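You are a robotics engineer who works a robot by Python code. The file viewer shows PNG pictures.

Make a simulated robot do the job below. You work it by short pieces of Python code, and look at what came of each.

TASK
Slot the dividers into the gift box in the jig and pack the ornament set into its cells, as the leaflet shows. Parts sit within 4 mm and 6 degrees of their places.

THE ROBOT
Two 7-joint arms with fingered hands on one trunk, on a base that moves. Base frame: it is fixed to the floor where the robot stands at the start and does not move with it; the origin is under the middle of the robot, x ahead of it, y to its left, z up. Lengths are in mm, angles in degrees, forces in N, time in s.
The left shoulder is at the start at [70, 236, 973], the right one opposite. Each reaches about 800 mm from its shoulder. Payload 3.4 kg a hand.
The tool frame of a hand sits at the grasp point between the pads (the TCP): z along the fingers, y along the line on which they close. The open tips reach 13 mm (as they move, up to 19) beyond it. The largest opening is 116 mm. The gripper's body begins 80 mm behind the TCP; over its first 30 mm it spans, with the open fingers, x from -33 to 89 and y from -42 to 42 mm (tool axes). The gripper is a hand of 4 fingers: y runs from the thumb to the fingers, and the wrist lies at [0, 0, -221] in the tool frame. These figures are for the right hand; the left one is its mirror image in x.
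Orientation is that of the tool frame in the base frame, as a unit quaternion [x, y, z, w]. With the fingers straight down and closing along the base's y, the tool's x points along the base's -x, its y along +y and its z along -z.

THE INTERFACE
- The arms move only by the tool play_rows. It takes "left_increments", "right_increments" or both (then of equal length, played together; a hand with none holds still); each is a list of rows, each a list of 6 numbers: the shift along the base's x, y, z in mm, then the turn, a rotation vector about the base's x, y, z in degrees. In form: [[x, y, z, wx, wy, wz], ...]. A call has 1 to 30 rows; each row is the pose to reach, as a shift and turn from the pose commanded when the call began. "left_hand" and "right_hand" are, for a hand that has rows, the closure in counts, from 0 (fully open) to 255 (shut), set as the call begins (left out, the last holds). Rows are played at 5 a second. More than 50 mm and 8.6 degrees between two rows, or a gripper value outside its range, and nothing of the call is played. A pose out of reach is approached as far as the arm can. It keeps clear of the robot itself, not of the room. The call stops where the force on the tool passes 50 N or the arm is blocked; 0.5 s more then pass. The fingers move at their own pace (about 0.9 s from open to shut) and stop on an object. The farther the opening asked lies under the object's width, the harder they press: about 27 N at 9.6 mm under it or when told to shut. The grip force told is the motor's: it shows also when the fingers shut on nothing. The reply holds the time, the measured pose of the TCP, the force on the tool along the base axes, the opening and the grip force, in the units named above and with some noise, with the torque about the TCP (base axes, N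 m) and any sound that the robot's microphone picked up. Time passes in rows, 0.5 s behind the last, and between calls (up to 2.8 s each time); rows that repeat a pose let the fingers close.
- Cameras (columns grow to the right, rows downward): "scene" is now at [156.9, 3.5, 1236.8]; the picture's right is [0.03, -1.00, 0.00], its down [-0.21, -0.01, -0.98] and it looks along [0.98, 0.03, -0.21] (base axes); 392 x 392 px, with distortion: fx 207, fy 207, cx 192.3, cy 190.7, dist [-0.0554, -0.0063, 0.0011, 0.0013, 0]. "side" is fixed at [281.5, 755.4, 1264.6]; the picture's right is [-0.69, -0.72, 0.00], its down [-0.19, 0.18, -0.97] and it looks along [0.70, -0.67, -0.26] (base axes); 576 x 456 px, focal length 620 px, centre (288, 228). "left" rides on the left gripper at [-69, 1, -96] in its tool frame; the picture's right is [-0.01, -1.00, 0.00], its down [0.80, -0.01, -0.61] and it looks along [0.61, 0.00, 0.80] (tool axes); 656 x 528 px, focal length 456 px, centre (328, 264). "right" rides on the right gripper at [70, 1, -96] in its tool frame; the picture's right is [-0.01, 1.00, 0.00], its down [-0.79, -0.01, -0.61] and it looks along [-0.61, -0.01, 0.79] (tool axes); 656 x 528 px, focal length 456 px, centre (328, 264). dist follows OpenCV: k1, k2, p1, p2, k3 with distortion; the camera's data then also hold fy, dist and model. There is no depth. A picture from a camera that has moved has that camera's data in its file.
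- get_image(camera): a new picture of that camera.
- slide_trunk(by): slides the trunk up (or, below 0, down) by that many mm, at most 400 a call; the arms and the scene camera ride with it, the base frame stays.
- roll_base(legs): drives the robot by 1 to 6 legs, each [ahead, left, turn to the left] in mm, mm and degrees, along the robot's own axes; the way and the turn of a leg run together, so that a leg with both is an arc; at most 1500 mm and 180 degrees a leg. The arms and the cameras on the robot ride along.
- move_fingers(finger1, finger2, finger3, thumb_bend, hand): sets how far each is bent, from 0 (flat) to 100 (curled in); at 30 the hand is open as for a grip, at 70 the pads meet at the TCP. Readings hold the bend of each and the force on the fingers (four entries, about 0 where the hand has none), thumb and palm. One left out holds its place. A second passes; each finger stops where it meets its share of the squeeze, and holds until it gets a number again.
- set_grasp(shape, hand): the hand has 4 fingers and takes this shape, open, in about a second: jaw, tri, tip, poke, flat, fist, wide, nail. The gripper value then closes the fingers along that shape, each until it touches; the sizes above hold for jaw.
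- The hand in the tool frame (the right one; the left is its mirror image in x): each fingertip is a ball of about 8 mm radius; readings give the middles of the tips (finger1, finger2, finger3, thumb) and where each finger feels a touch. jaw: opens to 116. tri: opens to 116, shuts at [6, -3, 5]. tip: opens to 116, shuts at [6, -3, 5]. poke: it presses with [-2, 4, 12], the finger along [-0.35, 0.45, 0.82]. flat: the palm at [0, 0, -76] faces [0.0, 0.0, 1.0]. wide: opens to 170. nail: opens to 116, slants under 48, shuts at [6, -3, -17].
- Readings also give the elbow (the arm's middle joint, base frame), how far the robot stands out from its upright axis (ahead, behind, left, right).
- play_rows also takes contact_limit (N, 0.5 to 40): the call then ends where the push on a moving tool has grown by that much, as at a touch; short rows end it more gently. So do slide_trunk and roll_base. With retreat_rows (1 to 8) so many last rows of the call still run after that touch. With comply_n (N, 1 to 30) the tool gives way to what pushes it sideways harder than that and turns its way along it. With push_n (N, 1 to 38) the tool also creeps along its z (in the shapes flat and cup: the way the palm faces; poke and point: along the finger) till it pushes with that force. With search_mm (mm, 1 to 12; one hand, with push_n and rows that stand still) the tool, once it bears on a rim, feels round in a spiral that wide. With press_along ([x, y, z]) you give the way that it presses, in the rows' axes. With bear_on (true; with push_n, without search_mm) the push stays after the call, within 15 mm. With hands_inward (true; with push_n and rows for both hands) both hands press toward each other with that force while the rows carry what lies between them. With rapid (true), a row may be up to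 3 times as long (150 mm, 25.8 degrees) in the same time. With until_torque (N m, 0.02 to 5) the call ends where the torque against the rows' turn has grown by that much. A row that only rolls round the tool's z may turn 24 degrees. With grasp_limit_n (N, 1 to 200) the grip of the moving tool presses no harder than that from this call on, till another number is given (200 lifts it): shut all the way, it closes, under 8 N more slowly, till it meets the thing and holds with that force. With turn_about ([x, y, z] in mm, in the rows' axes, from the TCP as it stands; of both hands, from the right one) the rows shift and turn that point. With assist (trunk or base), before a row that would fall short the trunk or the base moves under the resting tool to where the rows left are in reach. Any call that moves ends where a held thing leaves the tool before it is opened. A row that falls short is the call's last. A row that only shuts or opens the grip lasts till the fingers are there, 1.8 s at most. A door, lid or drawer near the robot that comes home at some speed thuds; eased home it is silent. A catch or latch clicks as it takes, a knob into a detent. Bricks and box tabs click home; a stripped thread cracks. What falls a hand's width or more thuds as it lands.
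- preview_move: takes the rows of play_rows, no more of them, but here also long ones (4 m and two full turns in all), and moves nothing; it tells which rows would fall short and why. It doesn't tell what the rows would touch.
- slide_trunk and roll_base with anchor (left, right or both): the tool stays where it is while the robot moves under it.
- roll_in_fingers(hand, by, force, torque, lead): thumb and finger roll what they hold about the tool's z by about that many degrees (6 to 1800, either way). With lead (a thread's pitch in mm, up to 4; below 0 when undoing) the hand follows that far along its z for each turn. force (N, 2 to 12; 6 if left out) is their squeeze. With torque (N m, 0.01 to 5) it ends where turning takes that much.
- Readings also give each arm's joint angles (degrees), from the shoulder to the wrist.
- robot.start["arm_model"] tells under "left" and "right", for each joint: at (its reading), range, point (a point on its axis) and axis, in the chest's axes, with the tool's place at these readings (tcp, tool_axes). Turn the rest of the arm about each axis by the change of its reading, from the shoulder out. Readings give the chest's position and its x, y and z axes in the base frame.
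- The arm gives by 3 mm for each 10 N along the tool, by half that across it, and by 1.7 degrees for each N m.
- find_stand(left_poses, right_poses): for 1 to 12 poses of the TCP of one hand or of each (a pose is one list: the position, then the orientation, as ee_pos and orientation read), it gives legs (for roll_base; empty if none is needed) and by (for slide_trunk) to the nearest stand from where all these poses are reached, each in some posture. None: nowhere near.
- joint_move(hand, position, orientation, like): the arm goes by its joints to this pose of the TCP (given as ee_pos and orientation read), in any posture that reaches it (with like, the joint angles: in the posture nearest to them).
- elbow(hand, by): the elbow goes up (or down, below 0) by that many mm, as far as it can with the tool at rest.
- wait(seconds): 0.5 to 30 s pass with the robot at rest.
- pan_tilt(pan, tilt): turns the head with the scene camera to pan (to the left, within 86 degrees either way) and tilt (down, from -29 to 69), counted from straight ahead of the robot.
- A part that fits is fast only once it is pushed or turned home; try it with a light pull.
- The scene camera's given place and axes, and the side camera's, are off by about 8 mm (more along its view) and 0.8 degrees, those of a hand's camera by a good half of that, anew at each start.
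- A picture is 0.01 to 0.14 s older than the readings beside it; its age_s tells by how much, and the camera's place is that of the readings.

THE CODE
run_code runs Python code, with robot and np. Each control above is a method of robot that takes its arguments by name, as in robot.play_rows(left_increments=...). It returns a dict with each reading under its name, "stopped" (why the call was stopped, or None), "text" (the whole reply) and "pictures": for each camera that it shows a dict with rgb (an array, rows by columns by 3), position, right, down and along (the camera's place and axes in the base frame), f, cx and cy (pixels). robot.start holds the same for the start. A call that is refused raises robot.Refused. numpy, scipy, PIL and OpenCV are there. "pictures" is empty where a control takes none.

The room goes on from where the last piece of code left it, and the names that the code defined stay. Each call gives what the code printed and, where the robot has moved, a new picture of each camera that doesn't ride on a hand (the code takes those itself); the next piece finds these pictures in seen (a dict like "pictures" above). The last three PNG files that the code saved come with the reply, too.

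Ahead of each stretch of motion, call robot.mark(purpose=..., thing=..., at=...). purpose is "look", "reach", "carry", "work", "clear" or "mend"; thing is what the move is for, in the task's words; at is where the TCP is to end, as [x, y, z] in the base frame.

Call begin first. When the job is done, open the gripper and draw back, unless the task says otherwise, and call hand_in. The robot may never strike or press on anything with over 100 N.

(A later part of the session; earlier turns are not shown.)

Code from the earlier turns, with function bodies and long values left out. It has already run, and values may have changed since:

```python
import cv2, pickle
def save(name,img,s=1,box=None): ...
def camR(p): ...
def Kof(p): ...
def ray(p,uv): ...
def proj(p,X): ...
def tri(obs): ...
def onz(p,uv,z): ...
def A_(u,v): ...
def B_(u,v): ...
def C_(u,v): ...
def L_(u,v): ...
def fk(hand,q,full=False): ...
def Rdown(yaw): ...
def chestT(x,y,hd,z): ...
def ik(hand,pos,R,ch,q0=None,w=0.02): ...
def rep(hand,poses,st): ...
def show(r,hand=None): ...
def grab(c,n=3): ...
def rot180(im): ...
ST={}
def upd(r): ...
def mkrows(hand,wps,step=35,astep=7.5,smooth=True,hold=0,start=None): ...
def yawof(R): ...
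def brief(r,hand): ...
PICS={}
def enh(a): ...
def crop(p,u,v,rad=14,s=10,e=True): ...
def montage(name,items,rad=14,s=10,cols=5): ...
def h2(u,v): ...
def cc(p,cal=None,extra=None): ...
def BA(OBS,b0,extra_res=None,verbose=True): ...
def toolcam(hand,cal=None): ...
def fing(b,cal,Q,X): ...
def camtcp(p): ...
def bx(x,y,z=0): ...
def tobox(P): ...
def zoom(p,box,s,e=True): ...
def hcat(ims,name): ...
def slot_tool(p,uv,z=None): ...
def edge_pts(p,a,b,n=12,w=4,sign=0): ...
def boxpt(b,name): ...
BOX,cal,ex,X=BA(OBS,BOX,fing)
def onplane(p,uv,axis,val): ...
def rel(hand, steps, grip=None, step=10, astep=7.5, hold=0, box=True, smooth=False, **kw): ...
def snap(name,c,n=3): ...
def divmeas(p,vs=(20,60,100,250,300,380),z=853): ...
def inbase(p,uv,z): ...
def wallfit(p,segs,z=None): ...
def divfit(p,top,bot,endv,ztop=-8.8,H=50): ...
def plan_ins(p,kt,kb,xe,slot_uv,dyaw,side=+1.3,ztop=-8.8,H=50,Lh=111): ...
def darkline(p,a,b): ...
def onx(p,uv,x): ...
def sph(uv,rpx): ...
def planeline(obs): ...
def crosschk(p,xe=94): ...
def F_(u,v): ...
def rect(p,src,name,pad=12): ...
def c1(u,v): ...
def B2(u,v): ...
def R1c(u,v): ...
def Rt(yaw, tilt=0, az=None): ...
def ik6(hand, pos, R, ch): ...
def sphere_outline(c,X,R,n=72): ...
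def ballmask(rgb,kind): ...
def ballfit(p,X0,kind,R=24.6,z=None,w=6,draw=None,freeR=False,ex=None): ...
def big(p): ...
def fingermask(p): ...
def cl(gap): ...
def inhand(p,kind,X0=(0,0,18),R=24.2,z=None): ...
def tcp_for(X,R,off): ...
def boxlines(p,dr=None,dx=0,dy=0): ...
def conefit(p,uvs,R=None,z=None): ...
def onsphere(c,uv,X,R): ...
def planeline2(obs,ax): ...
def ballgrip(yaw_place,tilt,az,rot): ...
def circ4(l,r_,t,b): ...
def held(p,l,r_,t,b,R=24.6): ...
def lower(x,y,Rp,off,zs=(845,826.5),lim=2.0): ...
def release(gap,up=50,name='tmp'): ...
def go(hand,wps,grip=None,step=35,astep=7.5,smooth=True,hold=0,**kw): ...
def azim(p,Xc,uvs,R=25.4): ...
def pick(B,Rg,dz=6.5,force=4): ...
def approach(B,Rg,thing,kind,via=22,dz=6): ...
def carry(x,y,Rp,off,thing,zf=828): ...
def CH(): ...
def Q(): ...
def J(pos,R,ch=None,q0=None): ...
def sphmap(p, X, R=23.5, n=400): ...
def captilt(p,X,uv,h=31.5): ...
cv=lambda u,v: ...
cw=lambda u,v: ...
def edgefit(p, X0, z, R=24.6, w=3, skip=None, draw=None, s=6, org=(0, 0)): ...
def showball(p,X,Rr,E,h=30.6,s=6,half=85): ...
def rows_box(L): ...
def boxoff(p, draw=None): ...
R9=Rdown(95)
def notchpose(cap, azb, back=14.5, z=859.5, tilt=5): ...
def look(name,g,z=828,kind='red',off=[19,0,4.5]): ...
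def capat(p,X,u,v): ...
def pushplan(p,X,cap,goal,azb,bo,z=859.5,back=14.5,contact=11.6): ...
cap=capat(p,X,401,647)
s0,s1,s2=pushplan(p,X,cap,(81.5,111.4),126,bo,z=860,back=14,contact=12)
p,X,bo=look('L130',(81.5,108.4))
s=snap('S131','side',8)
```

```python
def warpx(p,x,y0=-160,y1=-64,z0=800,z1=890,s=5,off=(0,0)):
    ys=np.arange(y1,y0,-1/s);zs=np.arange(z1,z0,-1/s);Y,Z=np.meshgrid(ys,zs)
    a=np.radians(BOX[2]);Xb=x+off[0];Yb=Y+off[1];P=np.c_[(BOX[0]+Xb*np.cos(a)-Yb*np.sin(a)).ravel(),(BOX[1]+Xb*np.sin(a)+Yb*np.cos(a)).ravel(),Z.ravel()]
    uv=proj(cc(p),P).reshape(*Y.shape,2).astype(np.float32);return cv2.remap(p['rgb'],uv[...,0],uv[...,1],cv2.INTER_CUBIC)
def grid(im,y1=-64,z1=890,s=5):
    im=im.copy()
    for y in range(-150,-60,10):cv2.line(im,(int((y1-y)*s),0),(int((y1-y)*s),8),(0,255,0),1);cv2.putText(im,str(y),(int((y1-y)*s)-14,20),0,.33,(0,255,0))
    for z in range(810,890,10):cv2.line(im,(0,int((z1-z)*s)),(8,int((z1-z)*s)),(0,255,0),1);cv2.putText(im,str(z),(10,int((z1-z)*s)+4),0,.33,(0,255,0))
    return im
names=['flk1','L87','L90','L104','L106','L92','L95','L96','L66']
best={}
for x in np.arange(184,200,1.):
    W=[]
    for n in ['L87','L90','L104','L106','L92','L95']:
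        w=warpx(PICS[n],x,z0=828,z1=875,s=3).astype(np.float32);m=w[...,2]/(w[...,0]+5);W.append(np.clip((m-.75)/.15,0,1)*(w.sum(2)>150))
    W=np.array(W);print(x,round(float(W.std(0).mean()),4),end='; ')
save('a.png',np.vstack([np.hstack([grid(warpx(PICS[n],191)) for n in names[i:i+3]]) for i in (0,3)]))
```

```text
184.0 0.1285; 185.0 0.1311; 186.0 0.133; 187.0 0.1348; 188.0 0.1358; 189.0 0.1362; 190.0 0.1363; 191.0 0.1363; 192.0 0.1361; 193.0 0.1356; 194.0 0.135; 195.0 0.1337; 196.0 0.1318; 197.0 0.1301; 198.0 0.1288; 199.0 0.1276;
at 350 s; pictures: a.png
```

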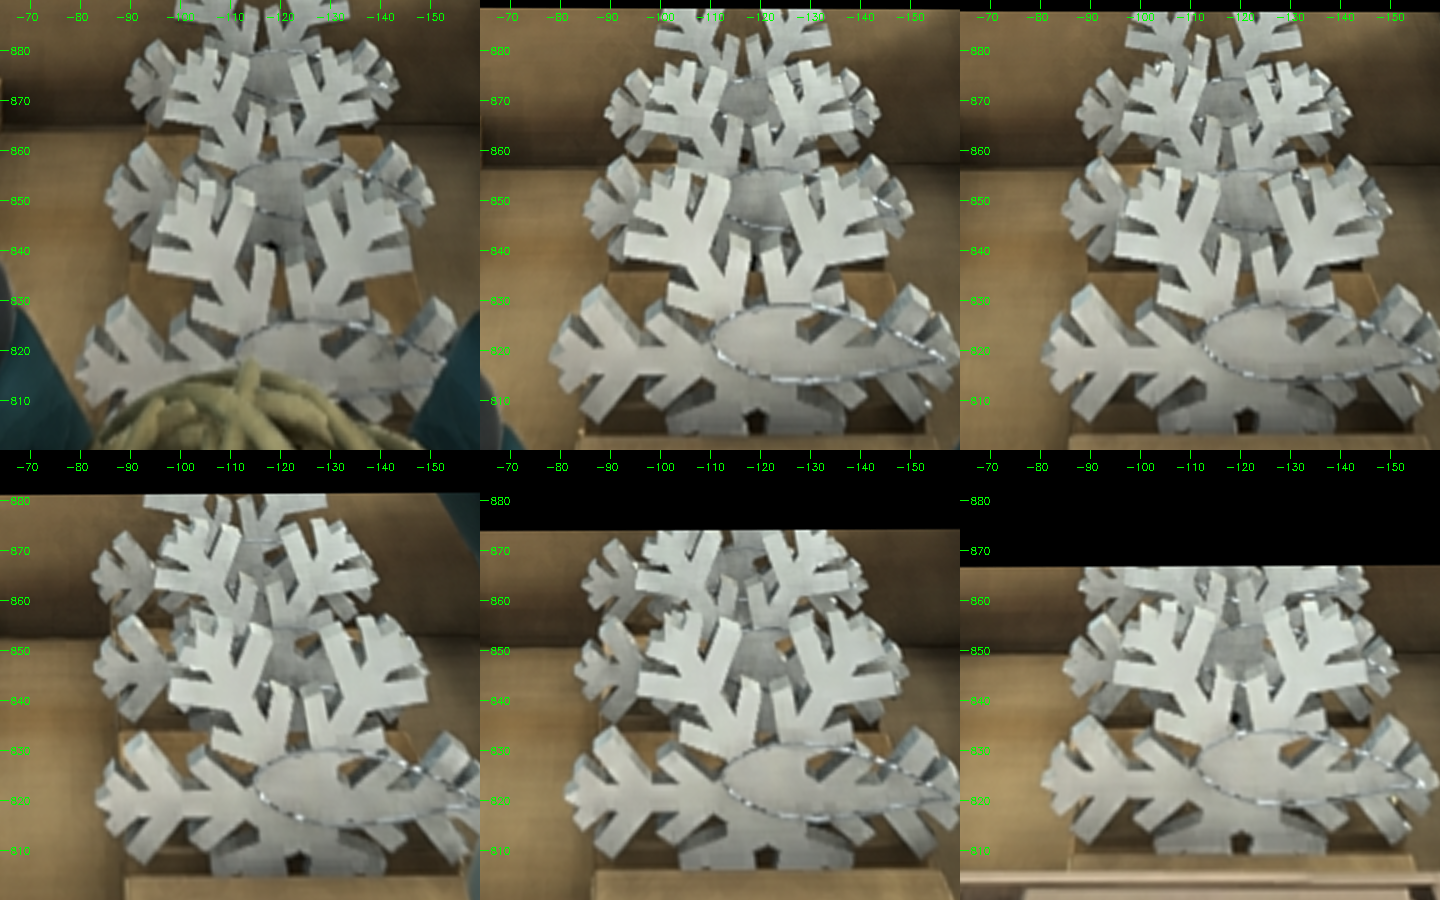

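```python
obs={1:{'flk1':(-79,816),'L87':(-77.6,818.4),'L90':(-80,818.4),'L104':(-83,819),'L106':(-80.8,820.4),'L92':(-80,823.2)},
2:{'flk1':(-84.8,850),'L87':(-84.6,848.4),'L90':(-84.4,848.4),'L104':(-82.6,846),'L106':(-82.8,845.6),'L92':(-84.4,845.6)},
3:{'flk1':(-88.8,873),'L87':(-88.8,867.6),'L90':(-87.6,867.2),'L104':(-82.2,864.4),'L106':(-84.2,863)}}
sd={1:(555,645),2:(365,578),3:(185,495)}
for k,o in obs.items():
    L=[(cc(PICS[n]),proj(cc(PICS[n]),bx(191,*v))) for n,v in o.items()]
    X,e=tri(L);X2,e2=tri(L+[(cc(s),np.array([160,255])+np.array(sd[k])/14-.5)]*2);print(k,tobox(X),np.round(e,1),tobox(X2),np.round(e2,1))
```

```text
1 [169.4 -82.3 835.6] [0.7 0.7 0.2 1.1 0.6 0.7] [172.  -81.9 834.5] [0.4 1.  0.7 1.8 1.1 0.4 2.  2. ]
2 [209.9 -82.3 835.7] [0.  0.8 0.7 0.8 0.7 0.3] [212.7 -82.1 834.4] [0.7 0.7 0.4 1.2 0.7 0.3 1.  1. ]
3 [250.7 -82.3 835.2] [0.2 1.  0.9 0.7 0.6] [251.4 -82.2 835.7] [0.6 0.8 1.1 1.5 1.2 2.  2. ]
at 350 s; pictures: none, as the robot has not moved
```

```python
save('a.png',np.hstack([grid(warpx(PICS[n],x,s=5)) for n,x in [('L87',168.5),('L87',209),('flk1',249.5)]]))
for n in ['R0','R1','R1b','L1','L2','L3','L30','L31','L32']:
    if n in PICS: print(n,np.round(PICS[n]['position']),np.round(PICS[n]['along'],2))
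```

```text
R0 [ 476. -160. 1159.] [ 0.6 -0.  -0.8]
R1 [1067. -150. 1338.] [ 0.6 -0.1 -0.8]
R1b [1067. -150. 1338.] [ 0.6 -0.1 -0.8]
L1 [1082.  213. 1368.] [-0.6  0.1 -0.8]
L2 [1138.  187. 1242.] [-0.5  0.4 -0.8]
L3 [1177.  180. 1089.] [-0.1  0.6 -0.8]
L30 [1029.   98. 1048.] [-0.1  0.6 -0.8]
L31 [1036. -181. 1048.] [-0.   0.6 -0.8]
L32 [1046. -215.  945.] [-0.1  0.6 -0.8]
at 350 s; pictures: a.png
```

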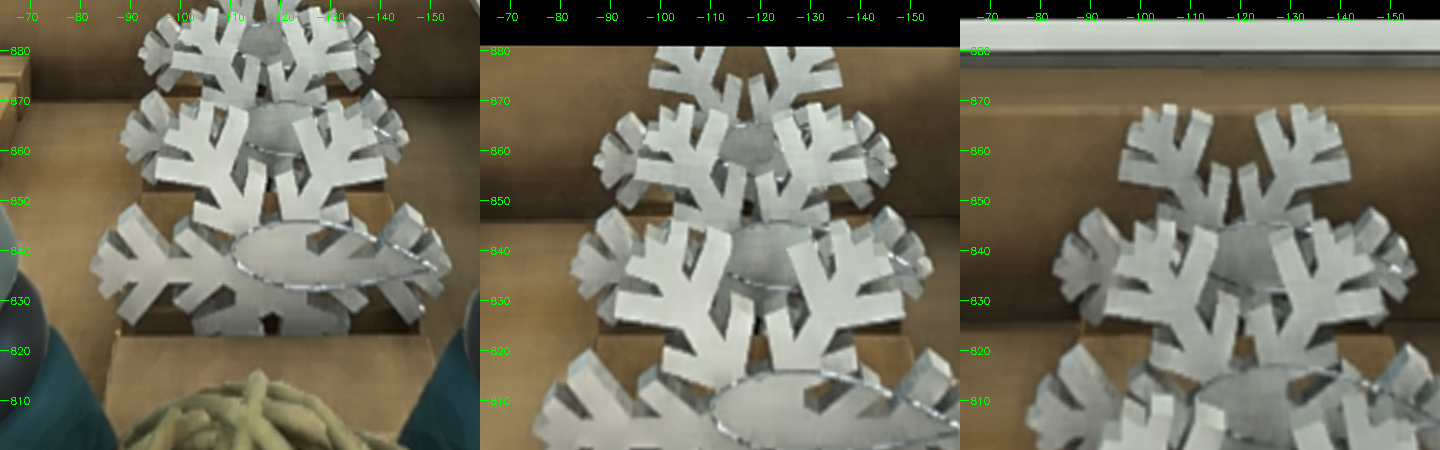

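```python
save('a.png',big(PICS['R1b']))
pr=snap('R2','right',8);save('b.png',big(pr))
```

```text
at 350 s; pictures: a.png, b.png
```

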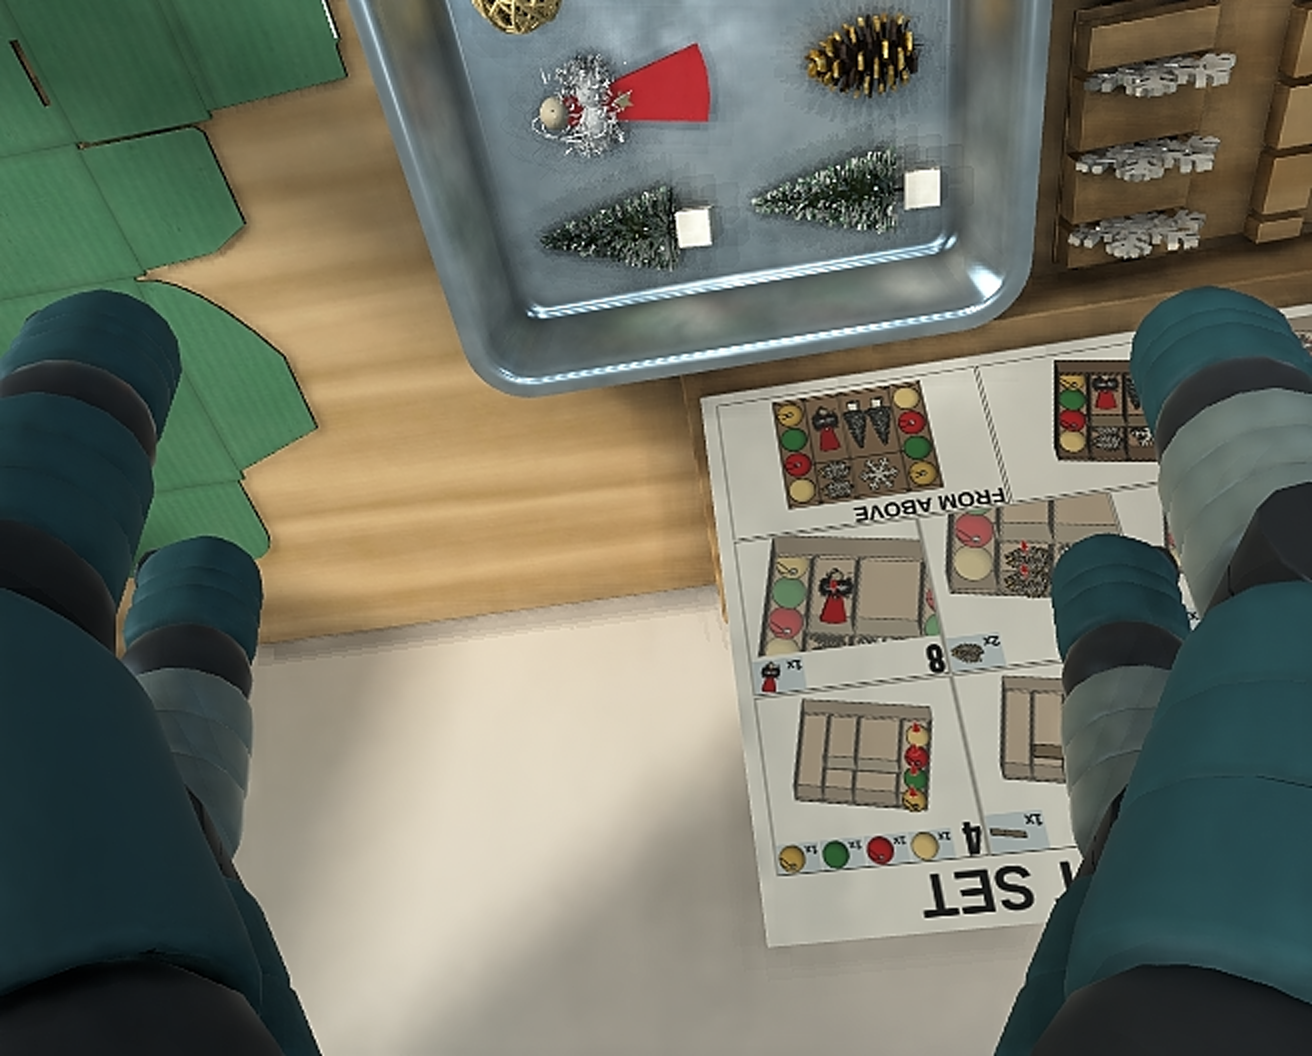

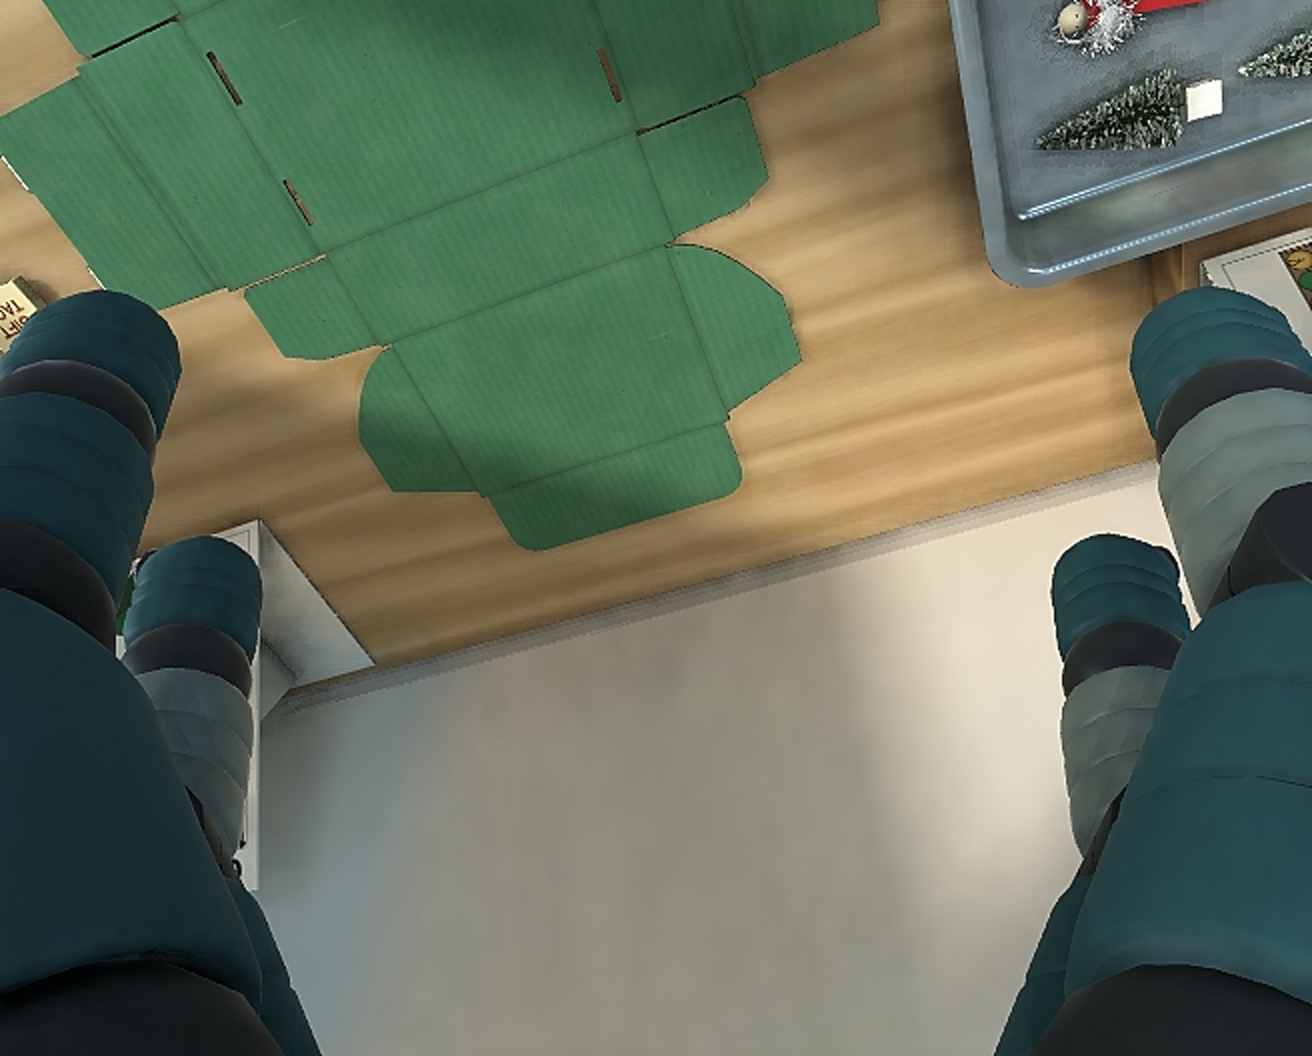

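```python
a=np.array(zoom(PICS['R1b'],(380,182,480,262),12,False))[::-1,::-1];save('a.png',a.copy())
zoom(PICS['S0'],(120,190,185,240),18,False).save('b.png')
zoom(PICS['C1'],(130,120,300,260),7,False).save('c.png')
```

```text
at 350 s; pictures: a.png, b.png, c.png
```

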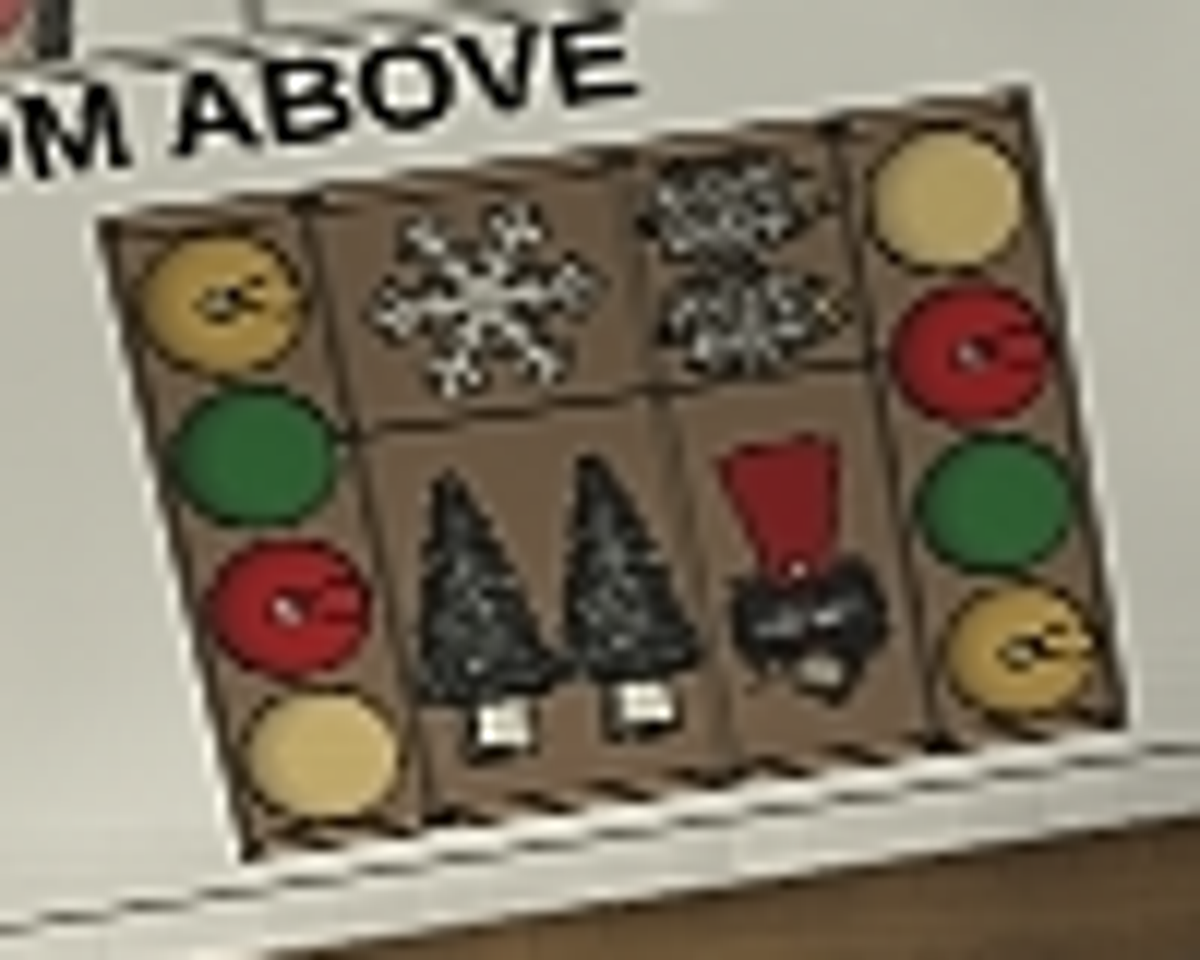

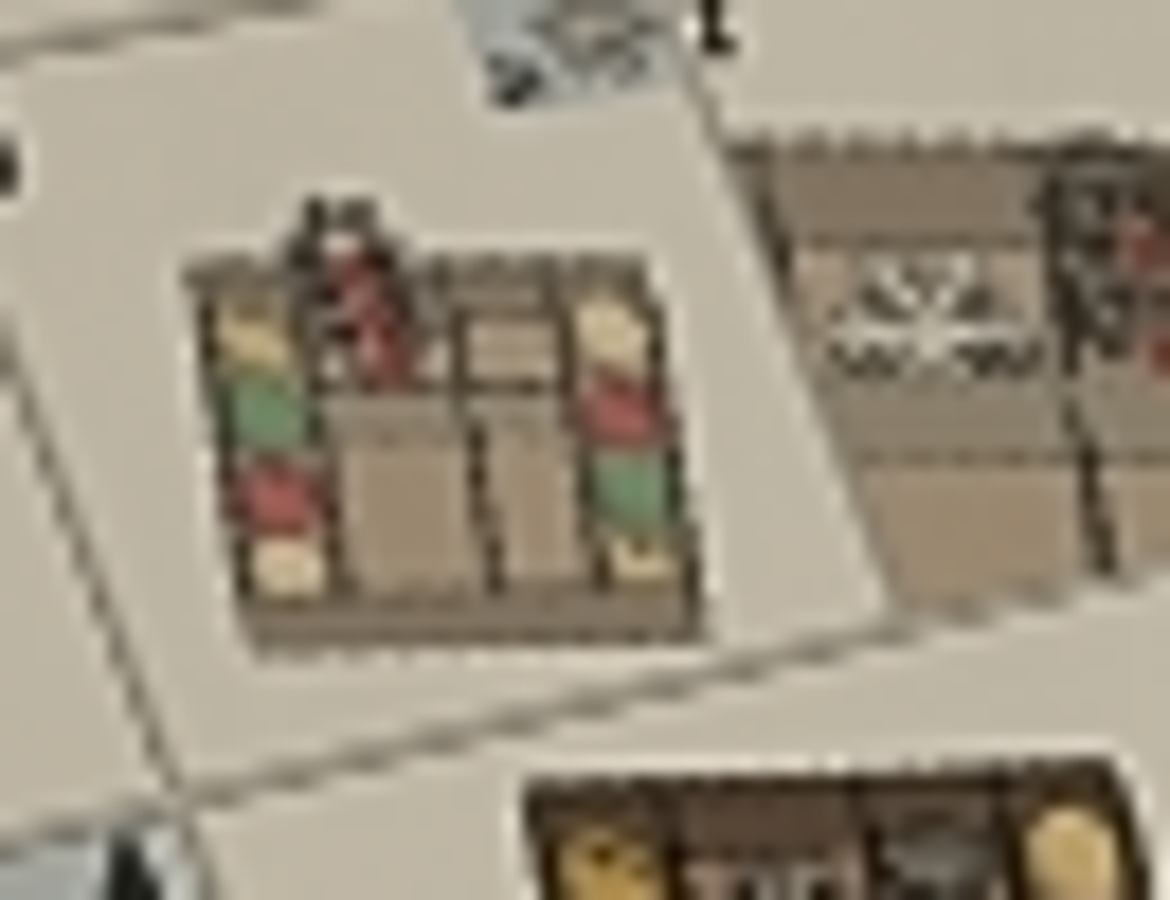

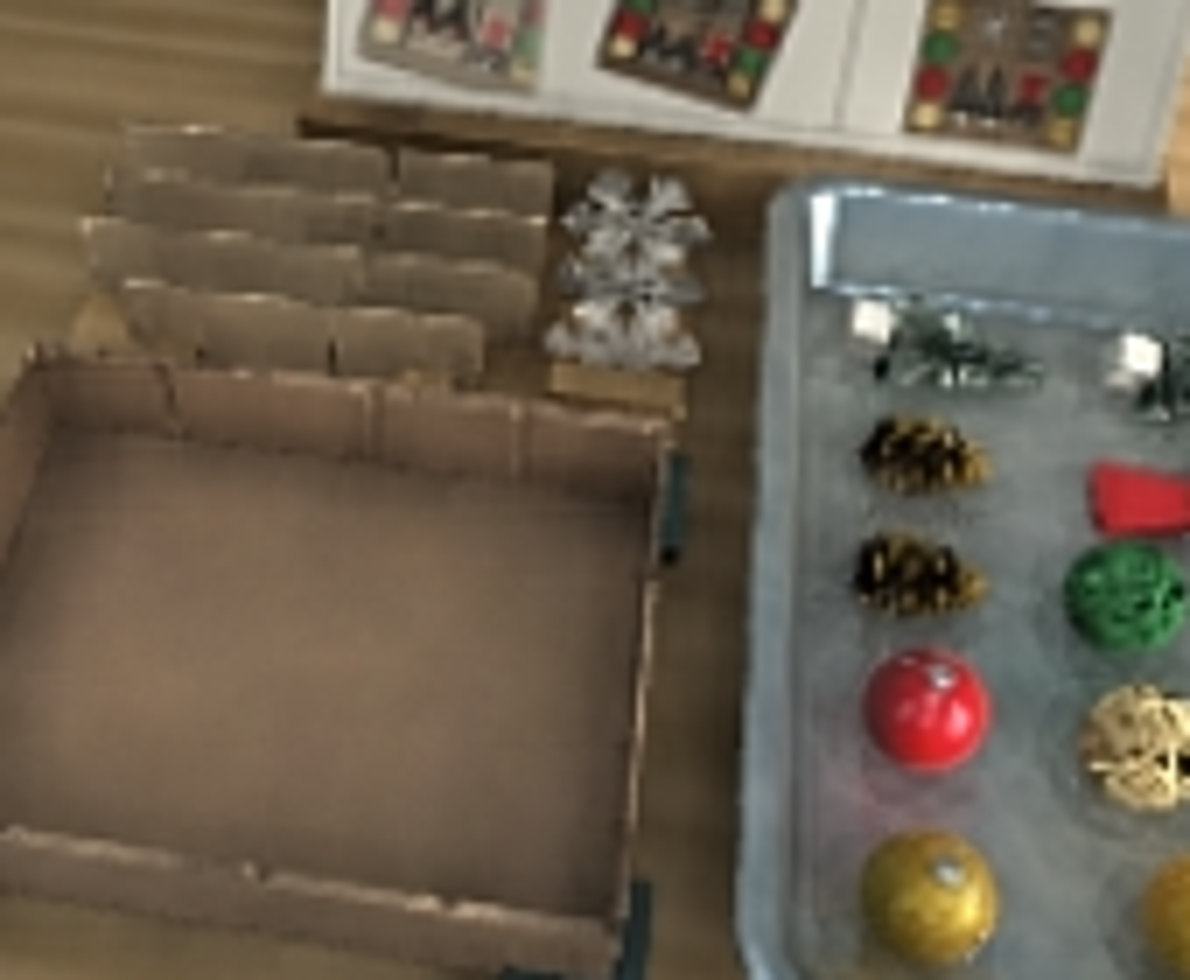

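```python
robot.mark(purpose='clear',thing='gold bauble',at=list(ST['left'][0]+[0,0,14]))
r=upd(robot.play_rows(left_increments=rows_box([(.8,-1,1),(1,-1.5,6),(2,-4,16)])))
G=bx(170,-118.2,863.5)
robot.mark(purpose='reach',thing='snowflake',at=list(G))
p0=ST['left'][0]
r=go('left',[(p0*.85+G*.15+[0,0,28],Rt(125,3,305),30),(G+[-10,30,48],R9,42),(G+[0,0,28],R9,20)],grip=cl(18),astep=8)
p=snap('F1','left');dr=big(p)
def flakelines(p,dr,x,y=-118.2,z=836,col=(0,255,0)):
    a=np.radians(np.arange(0,361,60));P=np.array([bx(x,y+36.2*np.cos(t),z+36.2*np.sin(t)) for t in a]);cv2.polylines(dr,[np.int32(proj(cc(p),P)*2+1)],False,col,1);return dr
for x in (170,210,250):flakelines(p,dr,x)
save('a.png',dr);print(tobox(ST['left'][0]),r['left_fingertips'])
```

```text
t 353.2 stop None pos [1187.8, 88.5, 889.2] yaw 95.11 z [0.004, -0.001, -1.0] F [-0.3, 0.5, -0.3] M [0.01, 0.03, 0.02] gap 19.1 gf 0.0 q [57.1, 62.6, -69.4, 85.7, -104.2, 79.5, 41.9]
    ["left joints allow a turn about the tool's z of: [210.0, -130.0]"]
[ 170.8 -121.6  888.8] [[-19.5, 16.9, 3.6], [19.3, 16.9, 4.5], [18.8, -17.1, 4.7], [-18.9, -16.3, 5.0]]
at 353 s; pictures: scene, side, a.png
```

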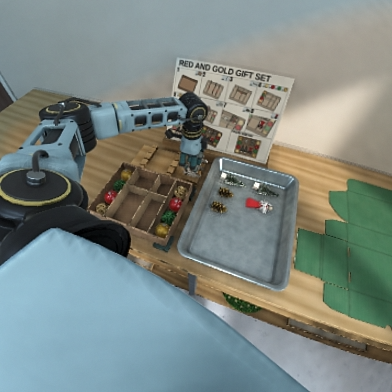

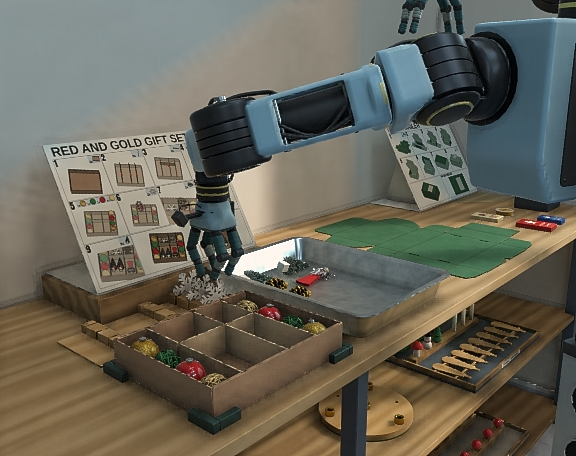

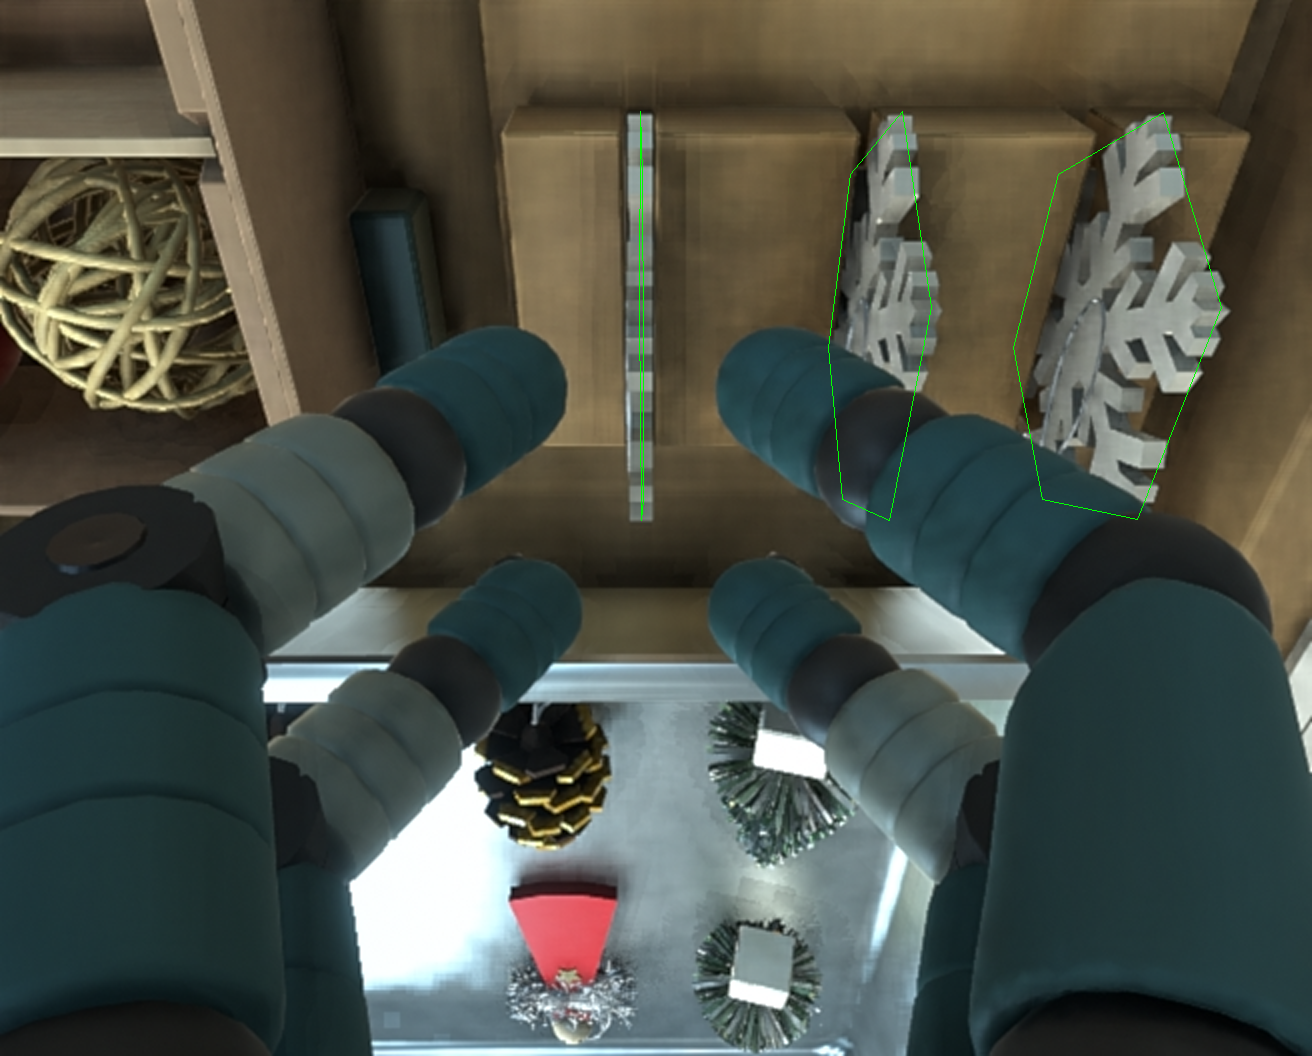

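```python
r=go('left',[(bx(169.8,-118.4,876),R9,7),(bx(169.8,-118.4,863.5),R9,6)],smooth=False)
p=snap('F2','left');print(tobox(ST['left'][0]))
r=rel('left',[(0,0,0)],grip=255,grasp_limit_n=5)
p=snap('F3','left');dr=big(p);flakelines(p,dr,170);save('a.png',dr);print(tobox(ST['left'][0]),r['left_fingertips'],r['left_finger forces'],r.get('left_touch'))
```

```text
t 354.5 stop None pos [1184.7, 93.4, 865.2] yaw 95.11 z [-0.007, 0.001, -1.0] F [0.1, 1.0, 0.0] M [0.02, 0.05, 0.01] gap 19.1 gf 0.0 q [55.1, 61.4, -70.2, 83.0, -104.7, 77.1, 40.7]
    ["left joints allow a turn about the tool's z of: [210.0, -130.0]"]
[ 168.7 -116.2  865.4]
t 356.0 stop None pos [1184.8, 93.4, 865.0] yaw 95.11 z [-0.007, 0.001, -1.0] F [0.6, -0.2, -0.4] M [-0.02, 0.03, -0.02] gap 1.4 gf 4.7 q [55.1, 61.4, -70.2, 83.0, -104.7, 77.1, 40.7]
    ["left joints allow a turn about the tool's z of: [210.0, -130.0]"]
   box [ 168.8 -115.8  865. ]
[ 168.8 -116.2  865.1] [[-19.0, 8.7, 4.0], [19.4, 8.1, 5.1], [18.6, -8.1, 4.9], [-18.8, -7.5, 4.3]] [3.7, 5.2, 4.9, 0.0, 4.1, 0.0] [[-19.2, 3.4, 3.9], [19.3, 1.3, 3.9], [19.1, -2.4, 5.5], [-18.0, -1.8, 4.2]]
at 356 s; pictures: scene, side, a.png
```

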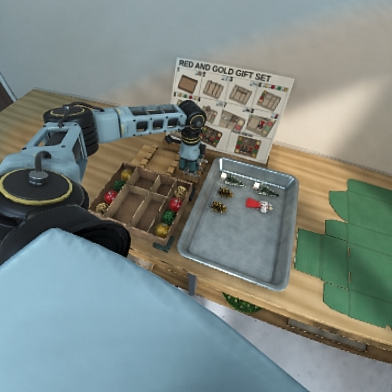

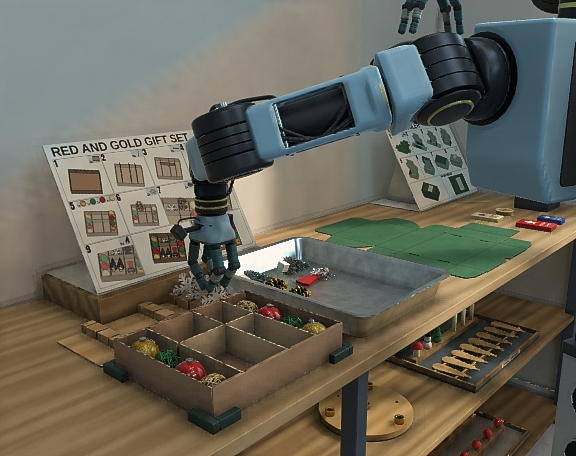

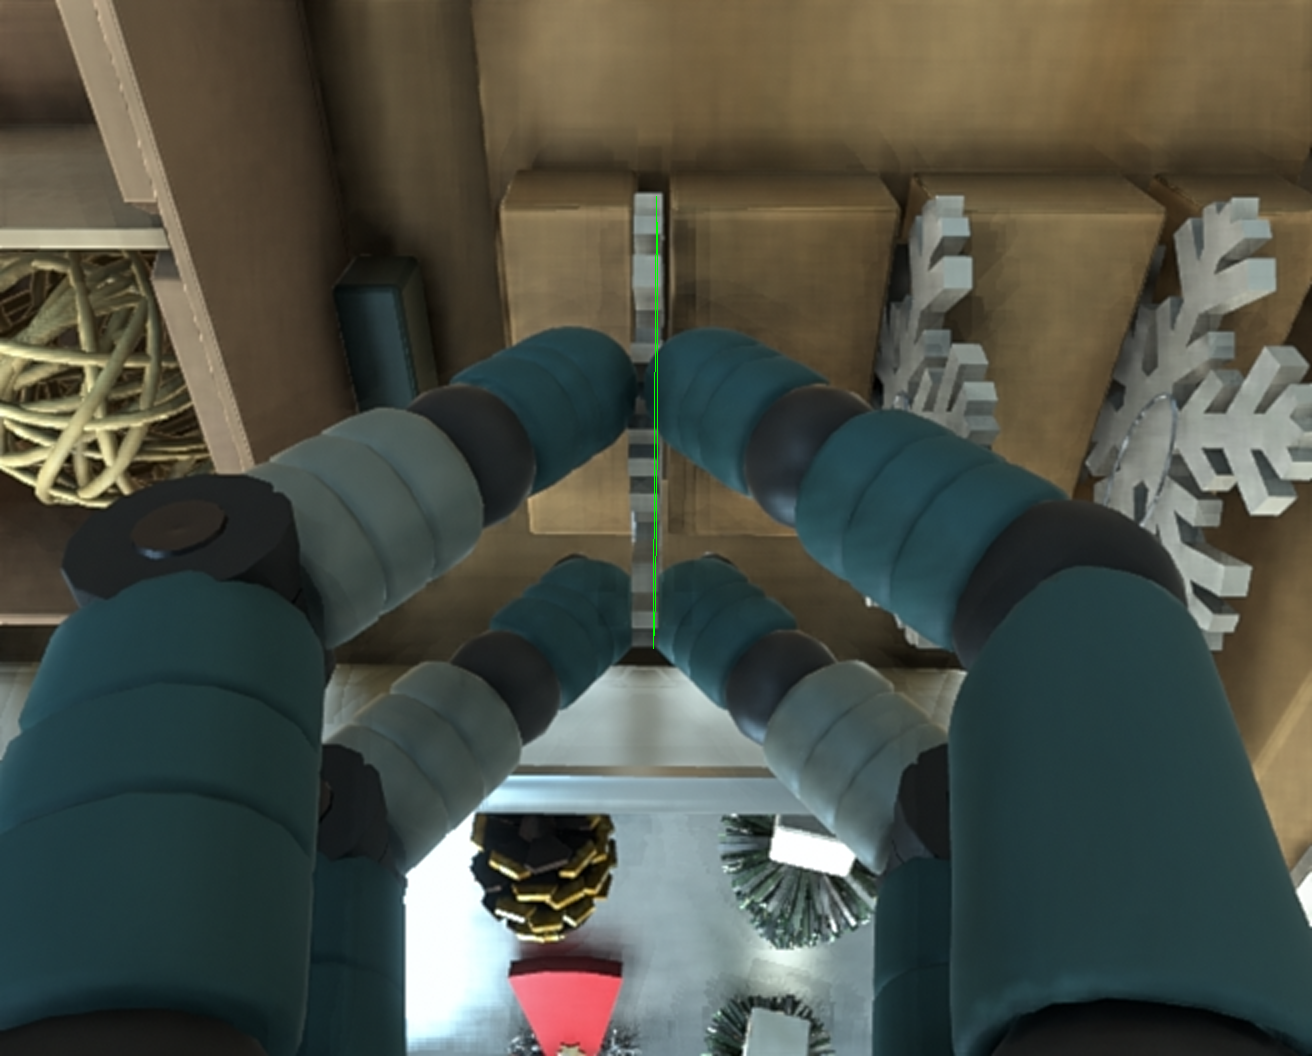

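```python
def flake_carry(offP,Px=41.3,Py=33.8-3.2,tilt=22):
    Rf=Rt(95,tilt,BOX[2]);T=tcp_for(bx(Px,Py,864),Rf,offP)
    robot.mark(purpose='carry',thing='snowflake',at=list(tcp_for(bx(Px-3,Py,803.3),Rf,offP)))
    p0,R0=ST['left'];d=T-p0;d[2]=0;L=np.linalg.norm(d);d/=L
    r=go('left',[(p0+[0,0,10],R0,7),(p0+[0,0,34],R0,14),(p0+[0,0,72],R0,24),(p0+d*35+[0,0,80],Rt(95,5,BOX[2]),30),(T-d*25+[0,0,10],Rt(95,tilt-3,BOX[2]),38),(T,Rf,16)],astep=8)
    return r,Rf
offP=np.array([2.0,-2,60.6])
r,Rf=flake_carry(offP)
p=snap('F4','left');bo=boxoff(p);print(r['left_finger forces'],bo,'P',tobox(ST['left'][0]+ST['left'][1].apply(offP)))
def flaketool(p,dr,c,col=(255,0,255)):
    t,Re=camtcp(p);a=np.radians(np.arange(0,361,60))
    for yy in(-2,2):
        P=t+Re.apply(np.c_[c[0]+36.2*np.cos(a),np.full(7,c[1]+yy),c[2]+36.2*np.sin(a)]);cv2.polylines(dr,[np.int32(proj(cc(p),P)*2+1)],False,col,1)
    return dr
dr=boxlines(p,dx=bo[0][0],dy=bo[0][1]);flaketool(p,dr,(2,0,29.1));save('a.png',dr)
```

```text
t 359.0 stop None pos [1065.1, 232.9, 921.7] yaw 94.90 z [-0.372, -0.034, -0.927] F [-0.1, -0.8, 0.0] M [-0.02, -0.03, -0.01] gap 1.3 gf 4.9 q [51.1, 83.8, -68.1, 87.4, -84.7, 93.1, 22.4]
    ["left joints allow a turn about the tool's z of: [190.0, -150.0]"]
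[3.7, 4.9, 4.9, 0.0, 3.9, 0.0] (array([ 1.4, -3. , -0.1]), 21, 11) P [ 40.5  30.4 864.5]
at 359 s; pictures: scene, side, a.png
```

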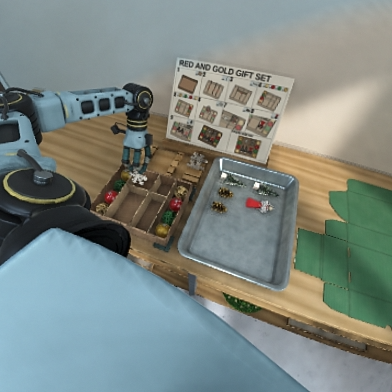

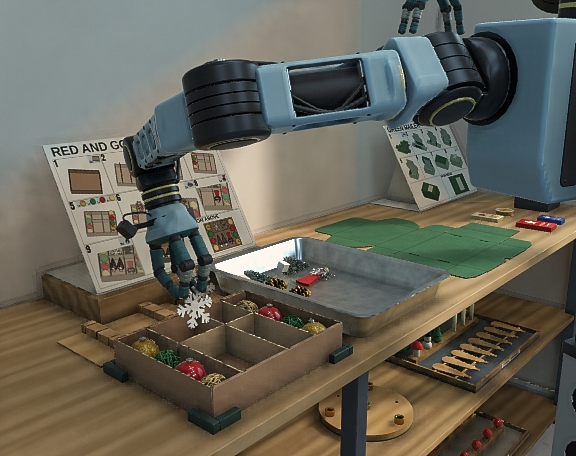

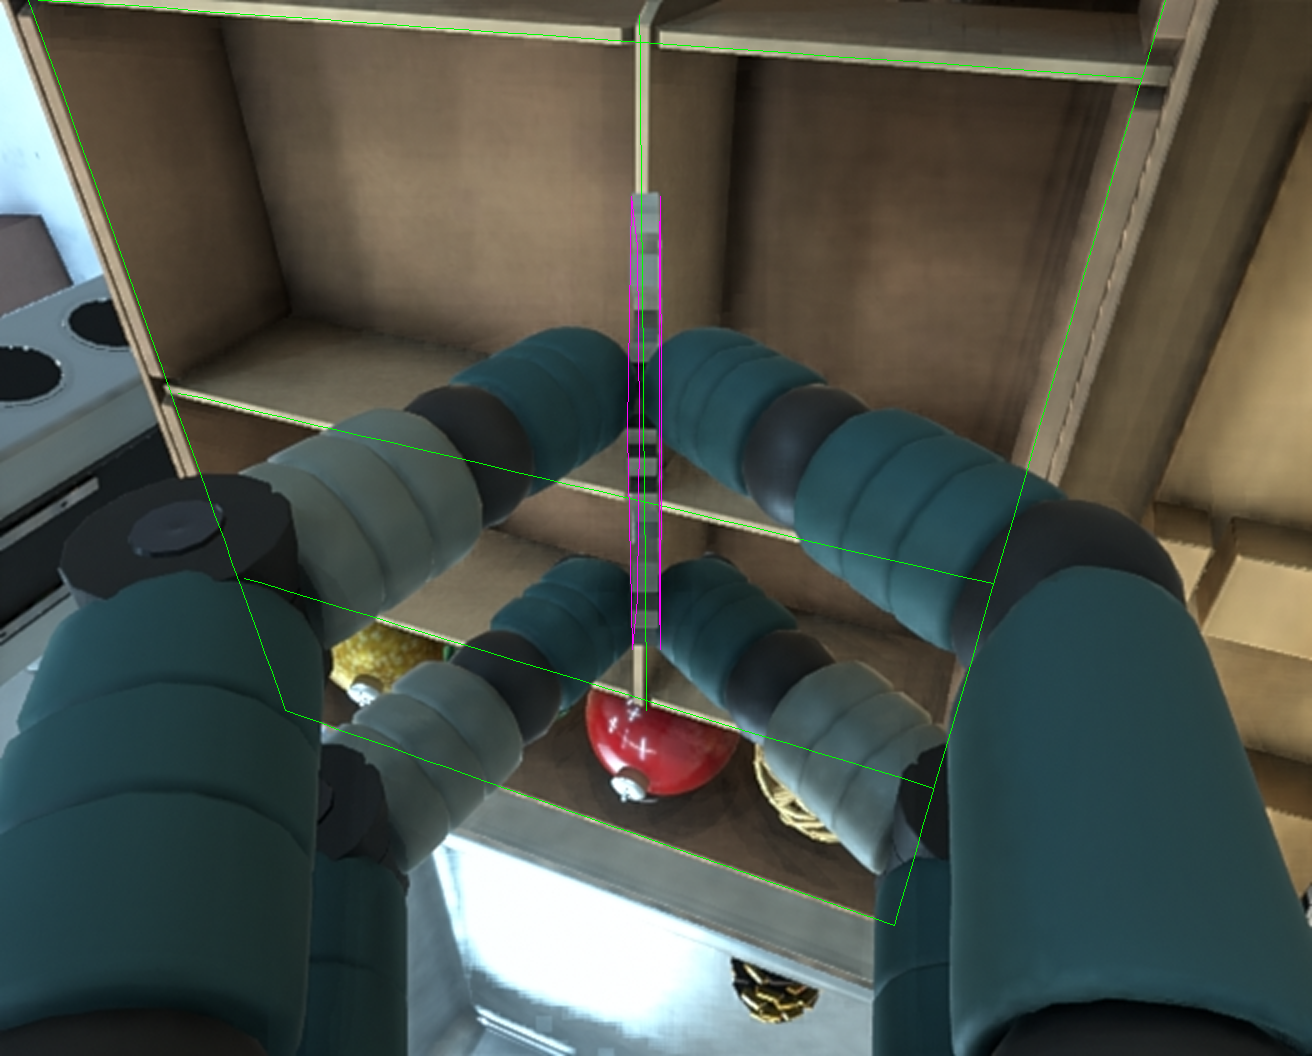

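```python
r=rel('left',[(1.5,0.3,-8),(1.5,0.3,-30),(0.3,0.3,-48),(-0.7,0.3,-56)],step=9,contact_limit=2.5)
p=snap('F5','left');bo=boxoff(p);print(r['left_finger forces'],bo,'P',tobox(ST['left'][0]+ST['left'][1].apply(offP)))
dr=boxlines(p,dx=bo[0][0],dy=bo[0][1]);flaketool(p,dr,(2,0,29.1));save('a.png',dr)
s=snap('S','side',4);zoom(s,(150,265,270,365),9,False).save('b.png')
```

```text
t 361.8 stop None pos [1064.4, 231.6, 865.4] yaw 94.90 z [-0.372, -0.034, -0.927] F [0.7, 0.2, 0.6] M [-0.02, -0.03, 0.01] gap 1.9 gf 4.9 q [46.6, 78.9, -70.5, 81.7, -86.4, 86.2, 20.6]
    ["left joints allow a turn about the tool's z of: [190.0, -150.0]"]
   box [ 61.   32.4 865.4]
[4.0, 5.1, 4.9, 0.0, 4.1, 0.0] (array([-0.3, -2.2, -0.9]), 44, 14) P [ 39.2  29.7 807.8]
at 362 s; pictures: scene, side, a.png, b.png
```

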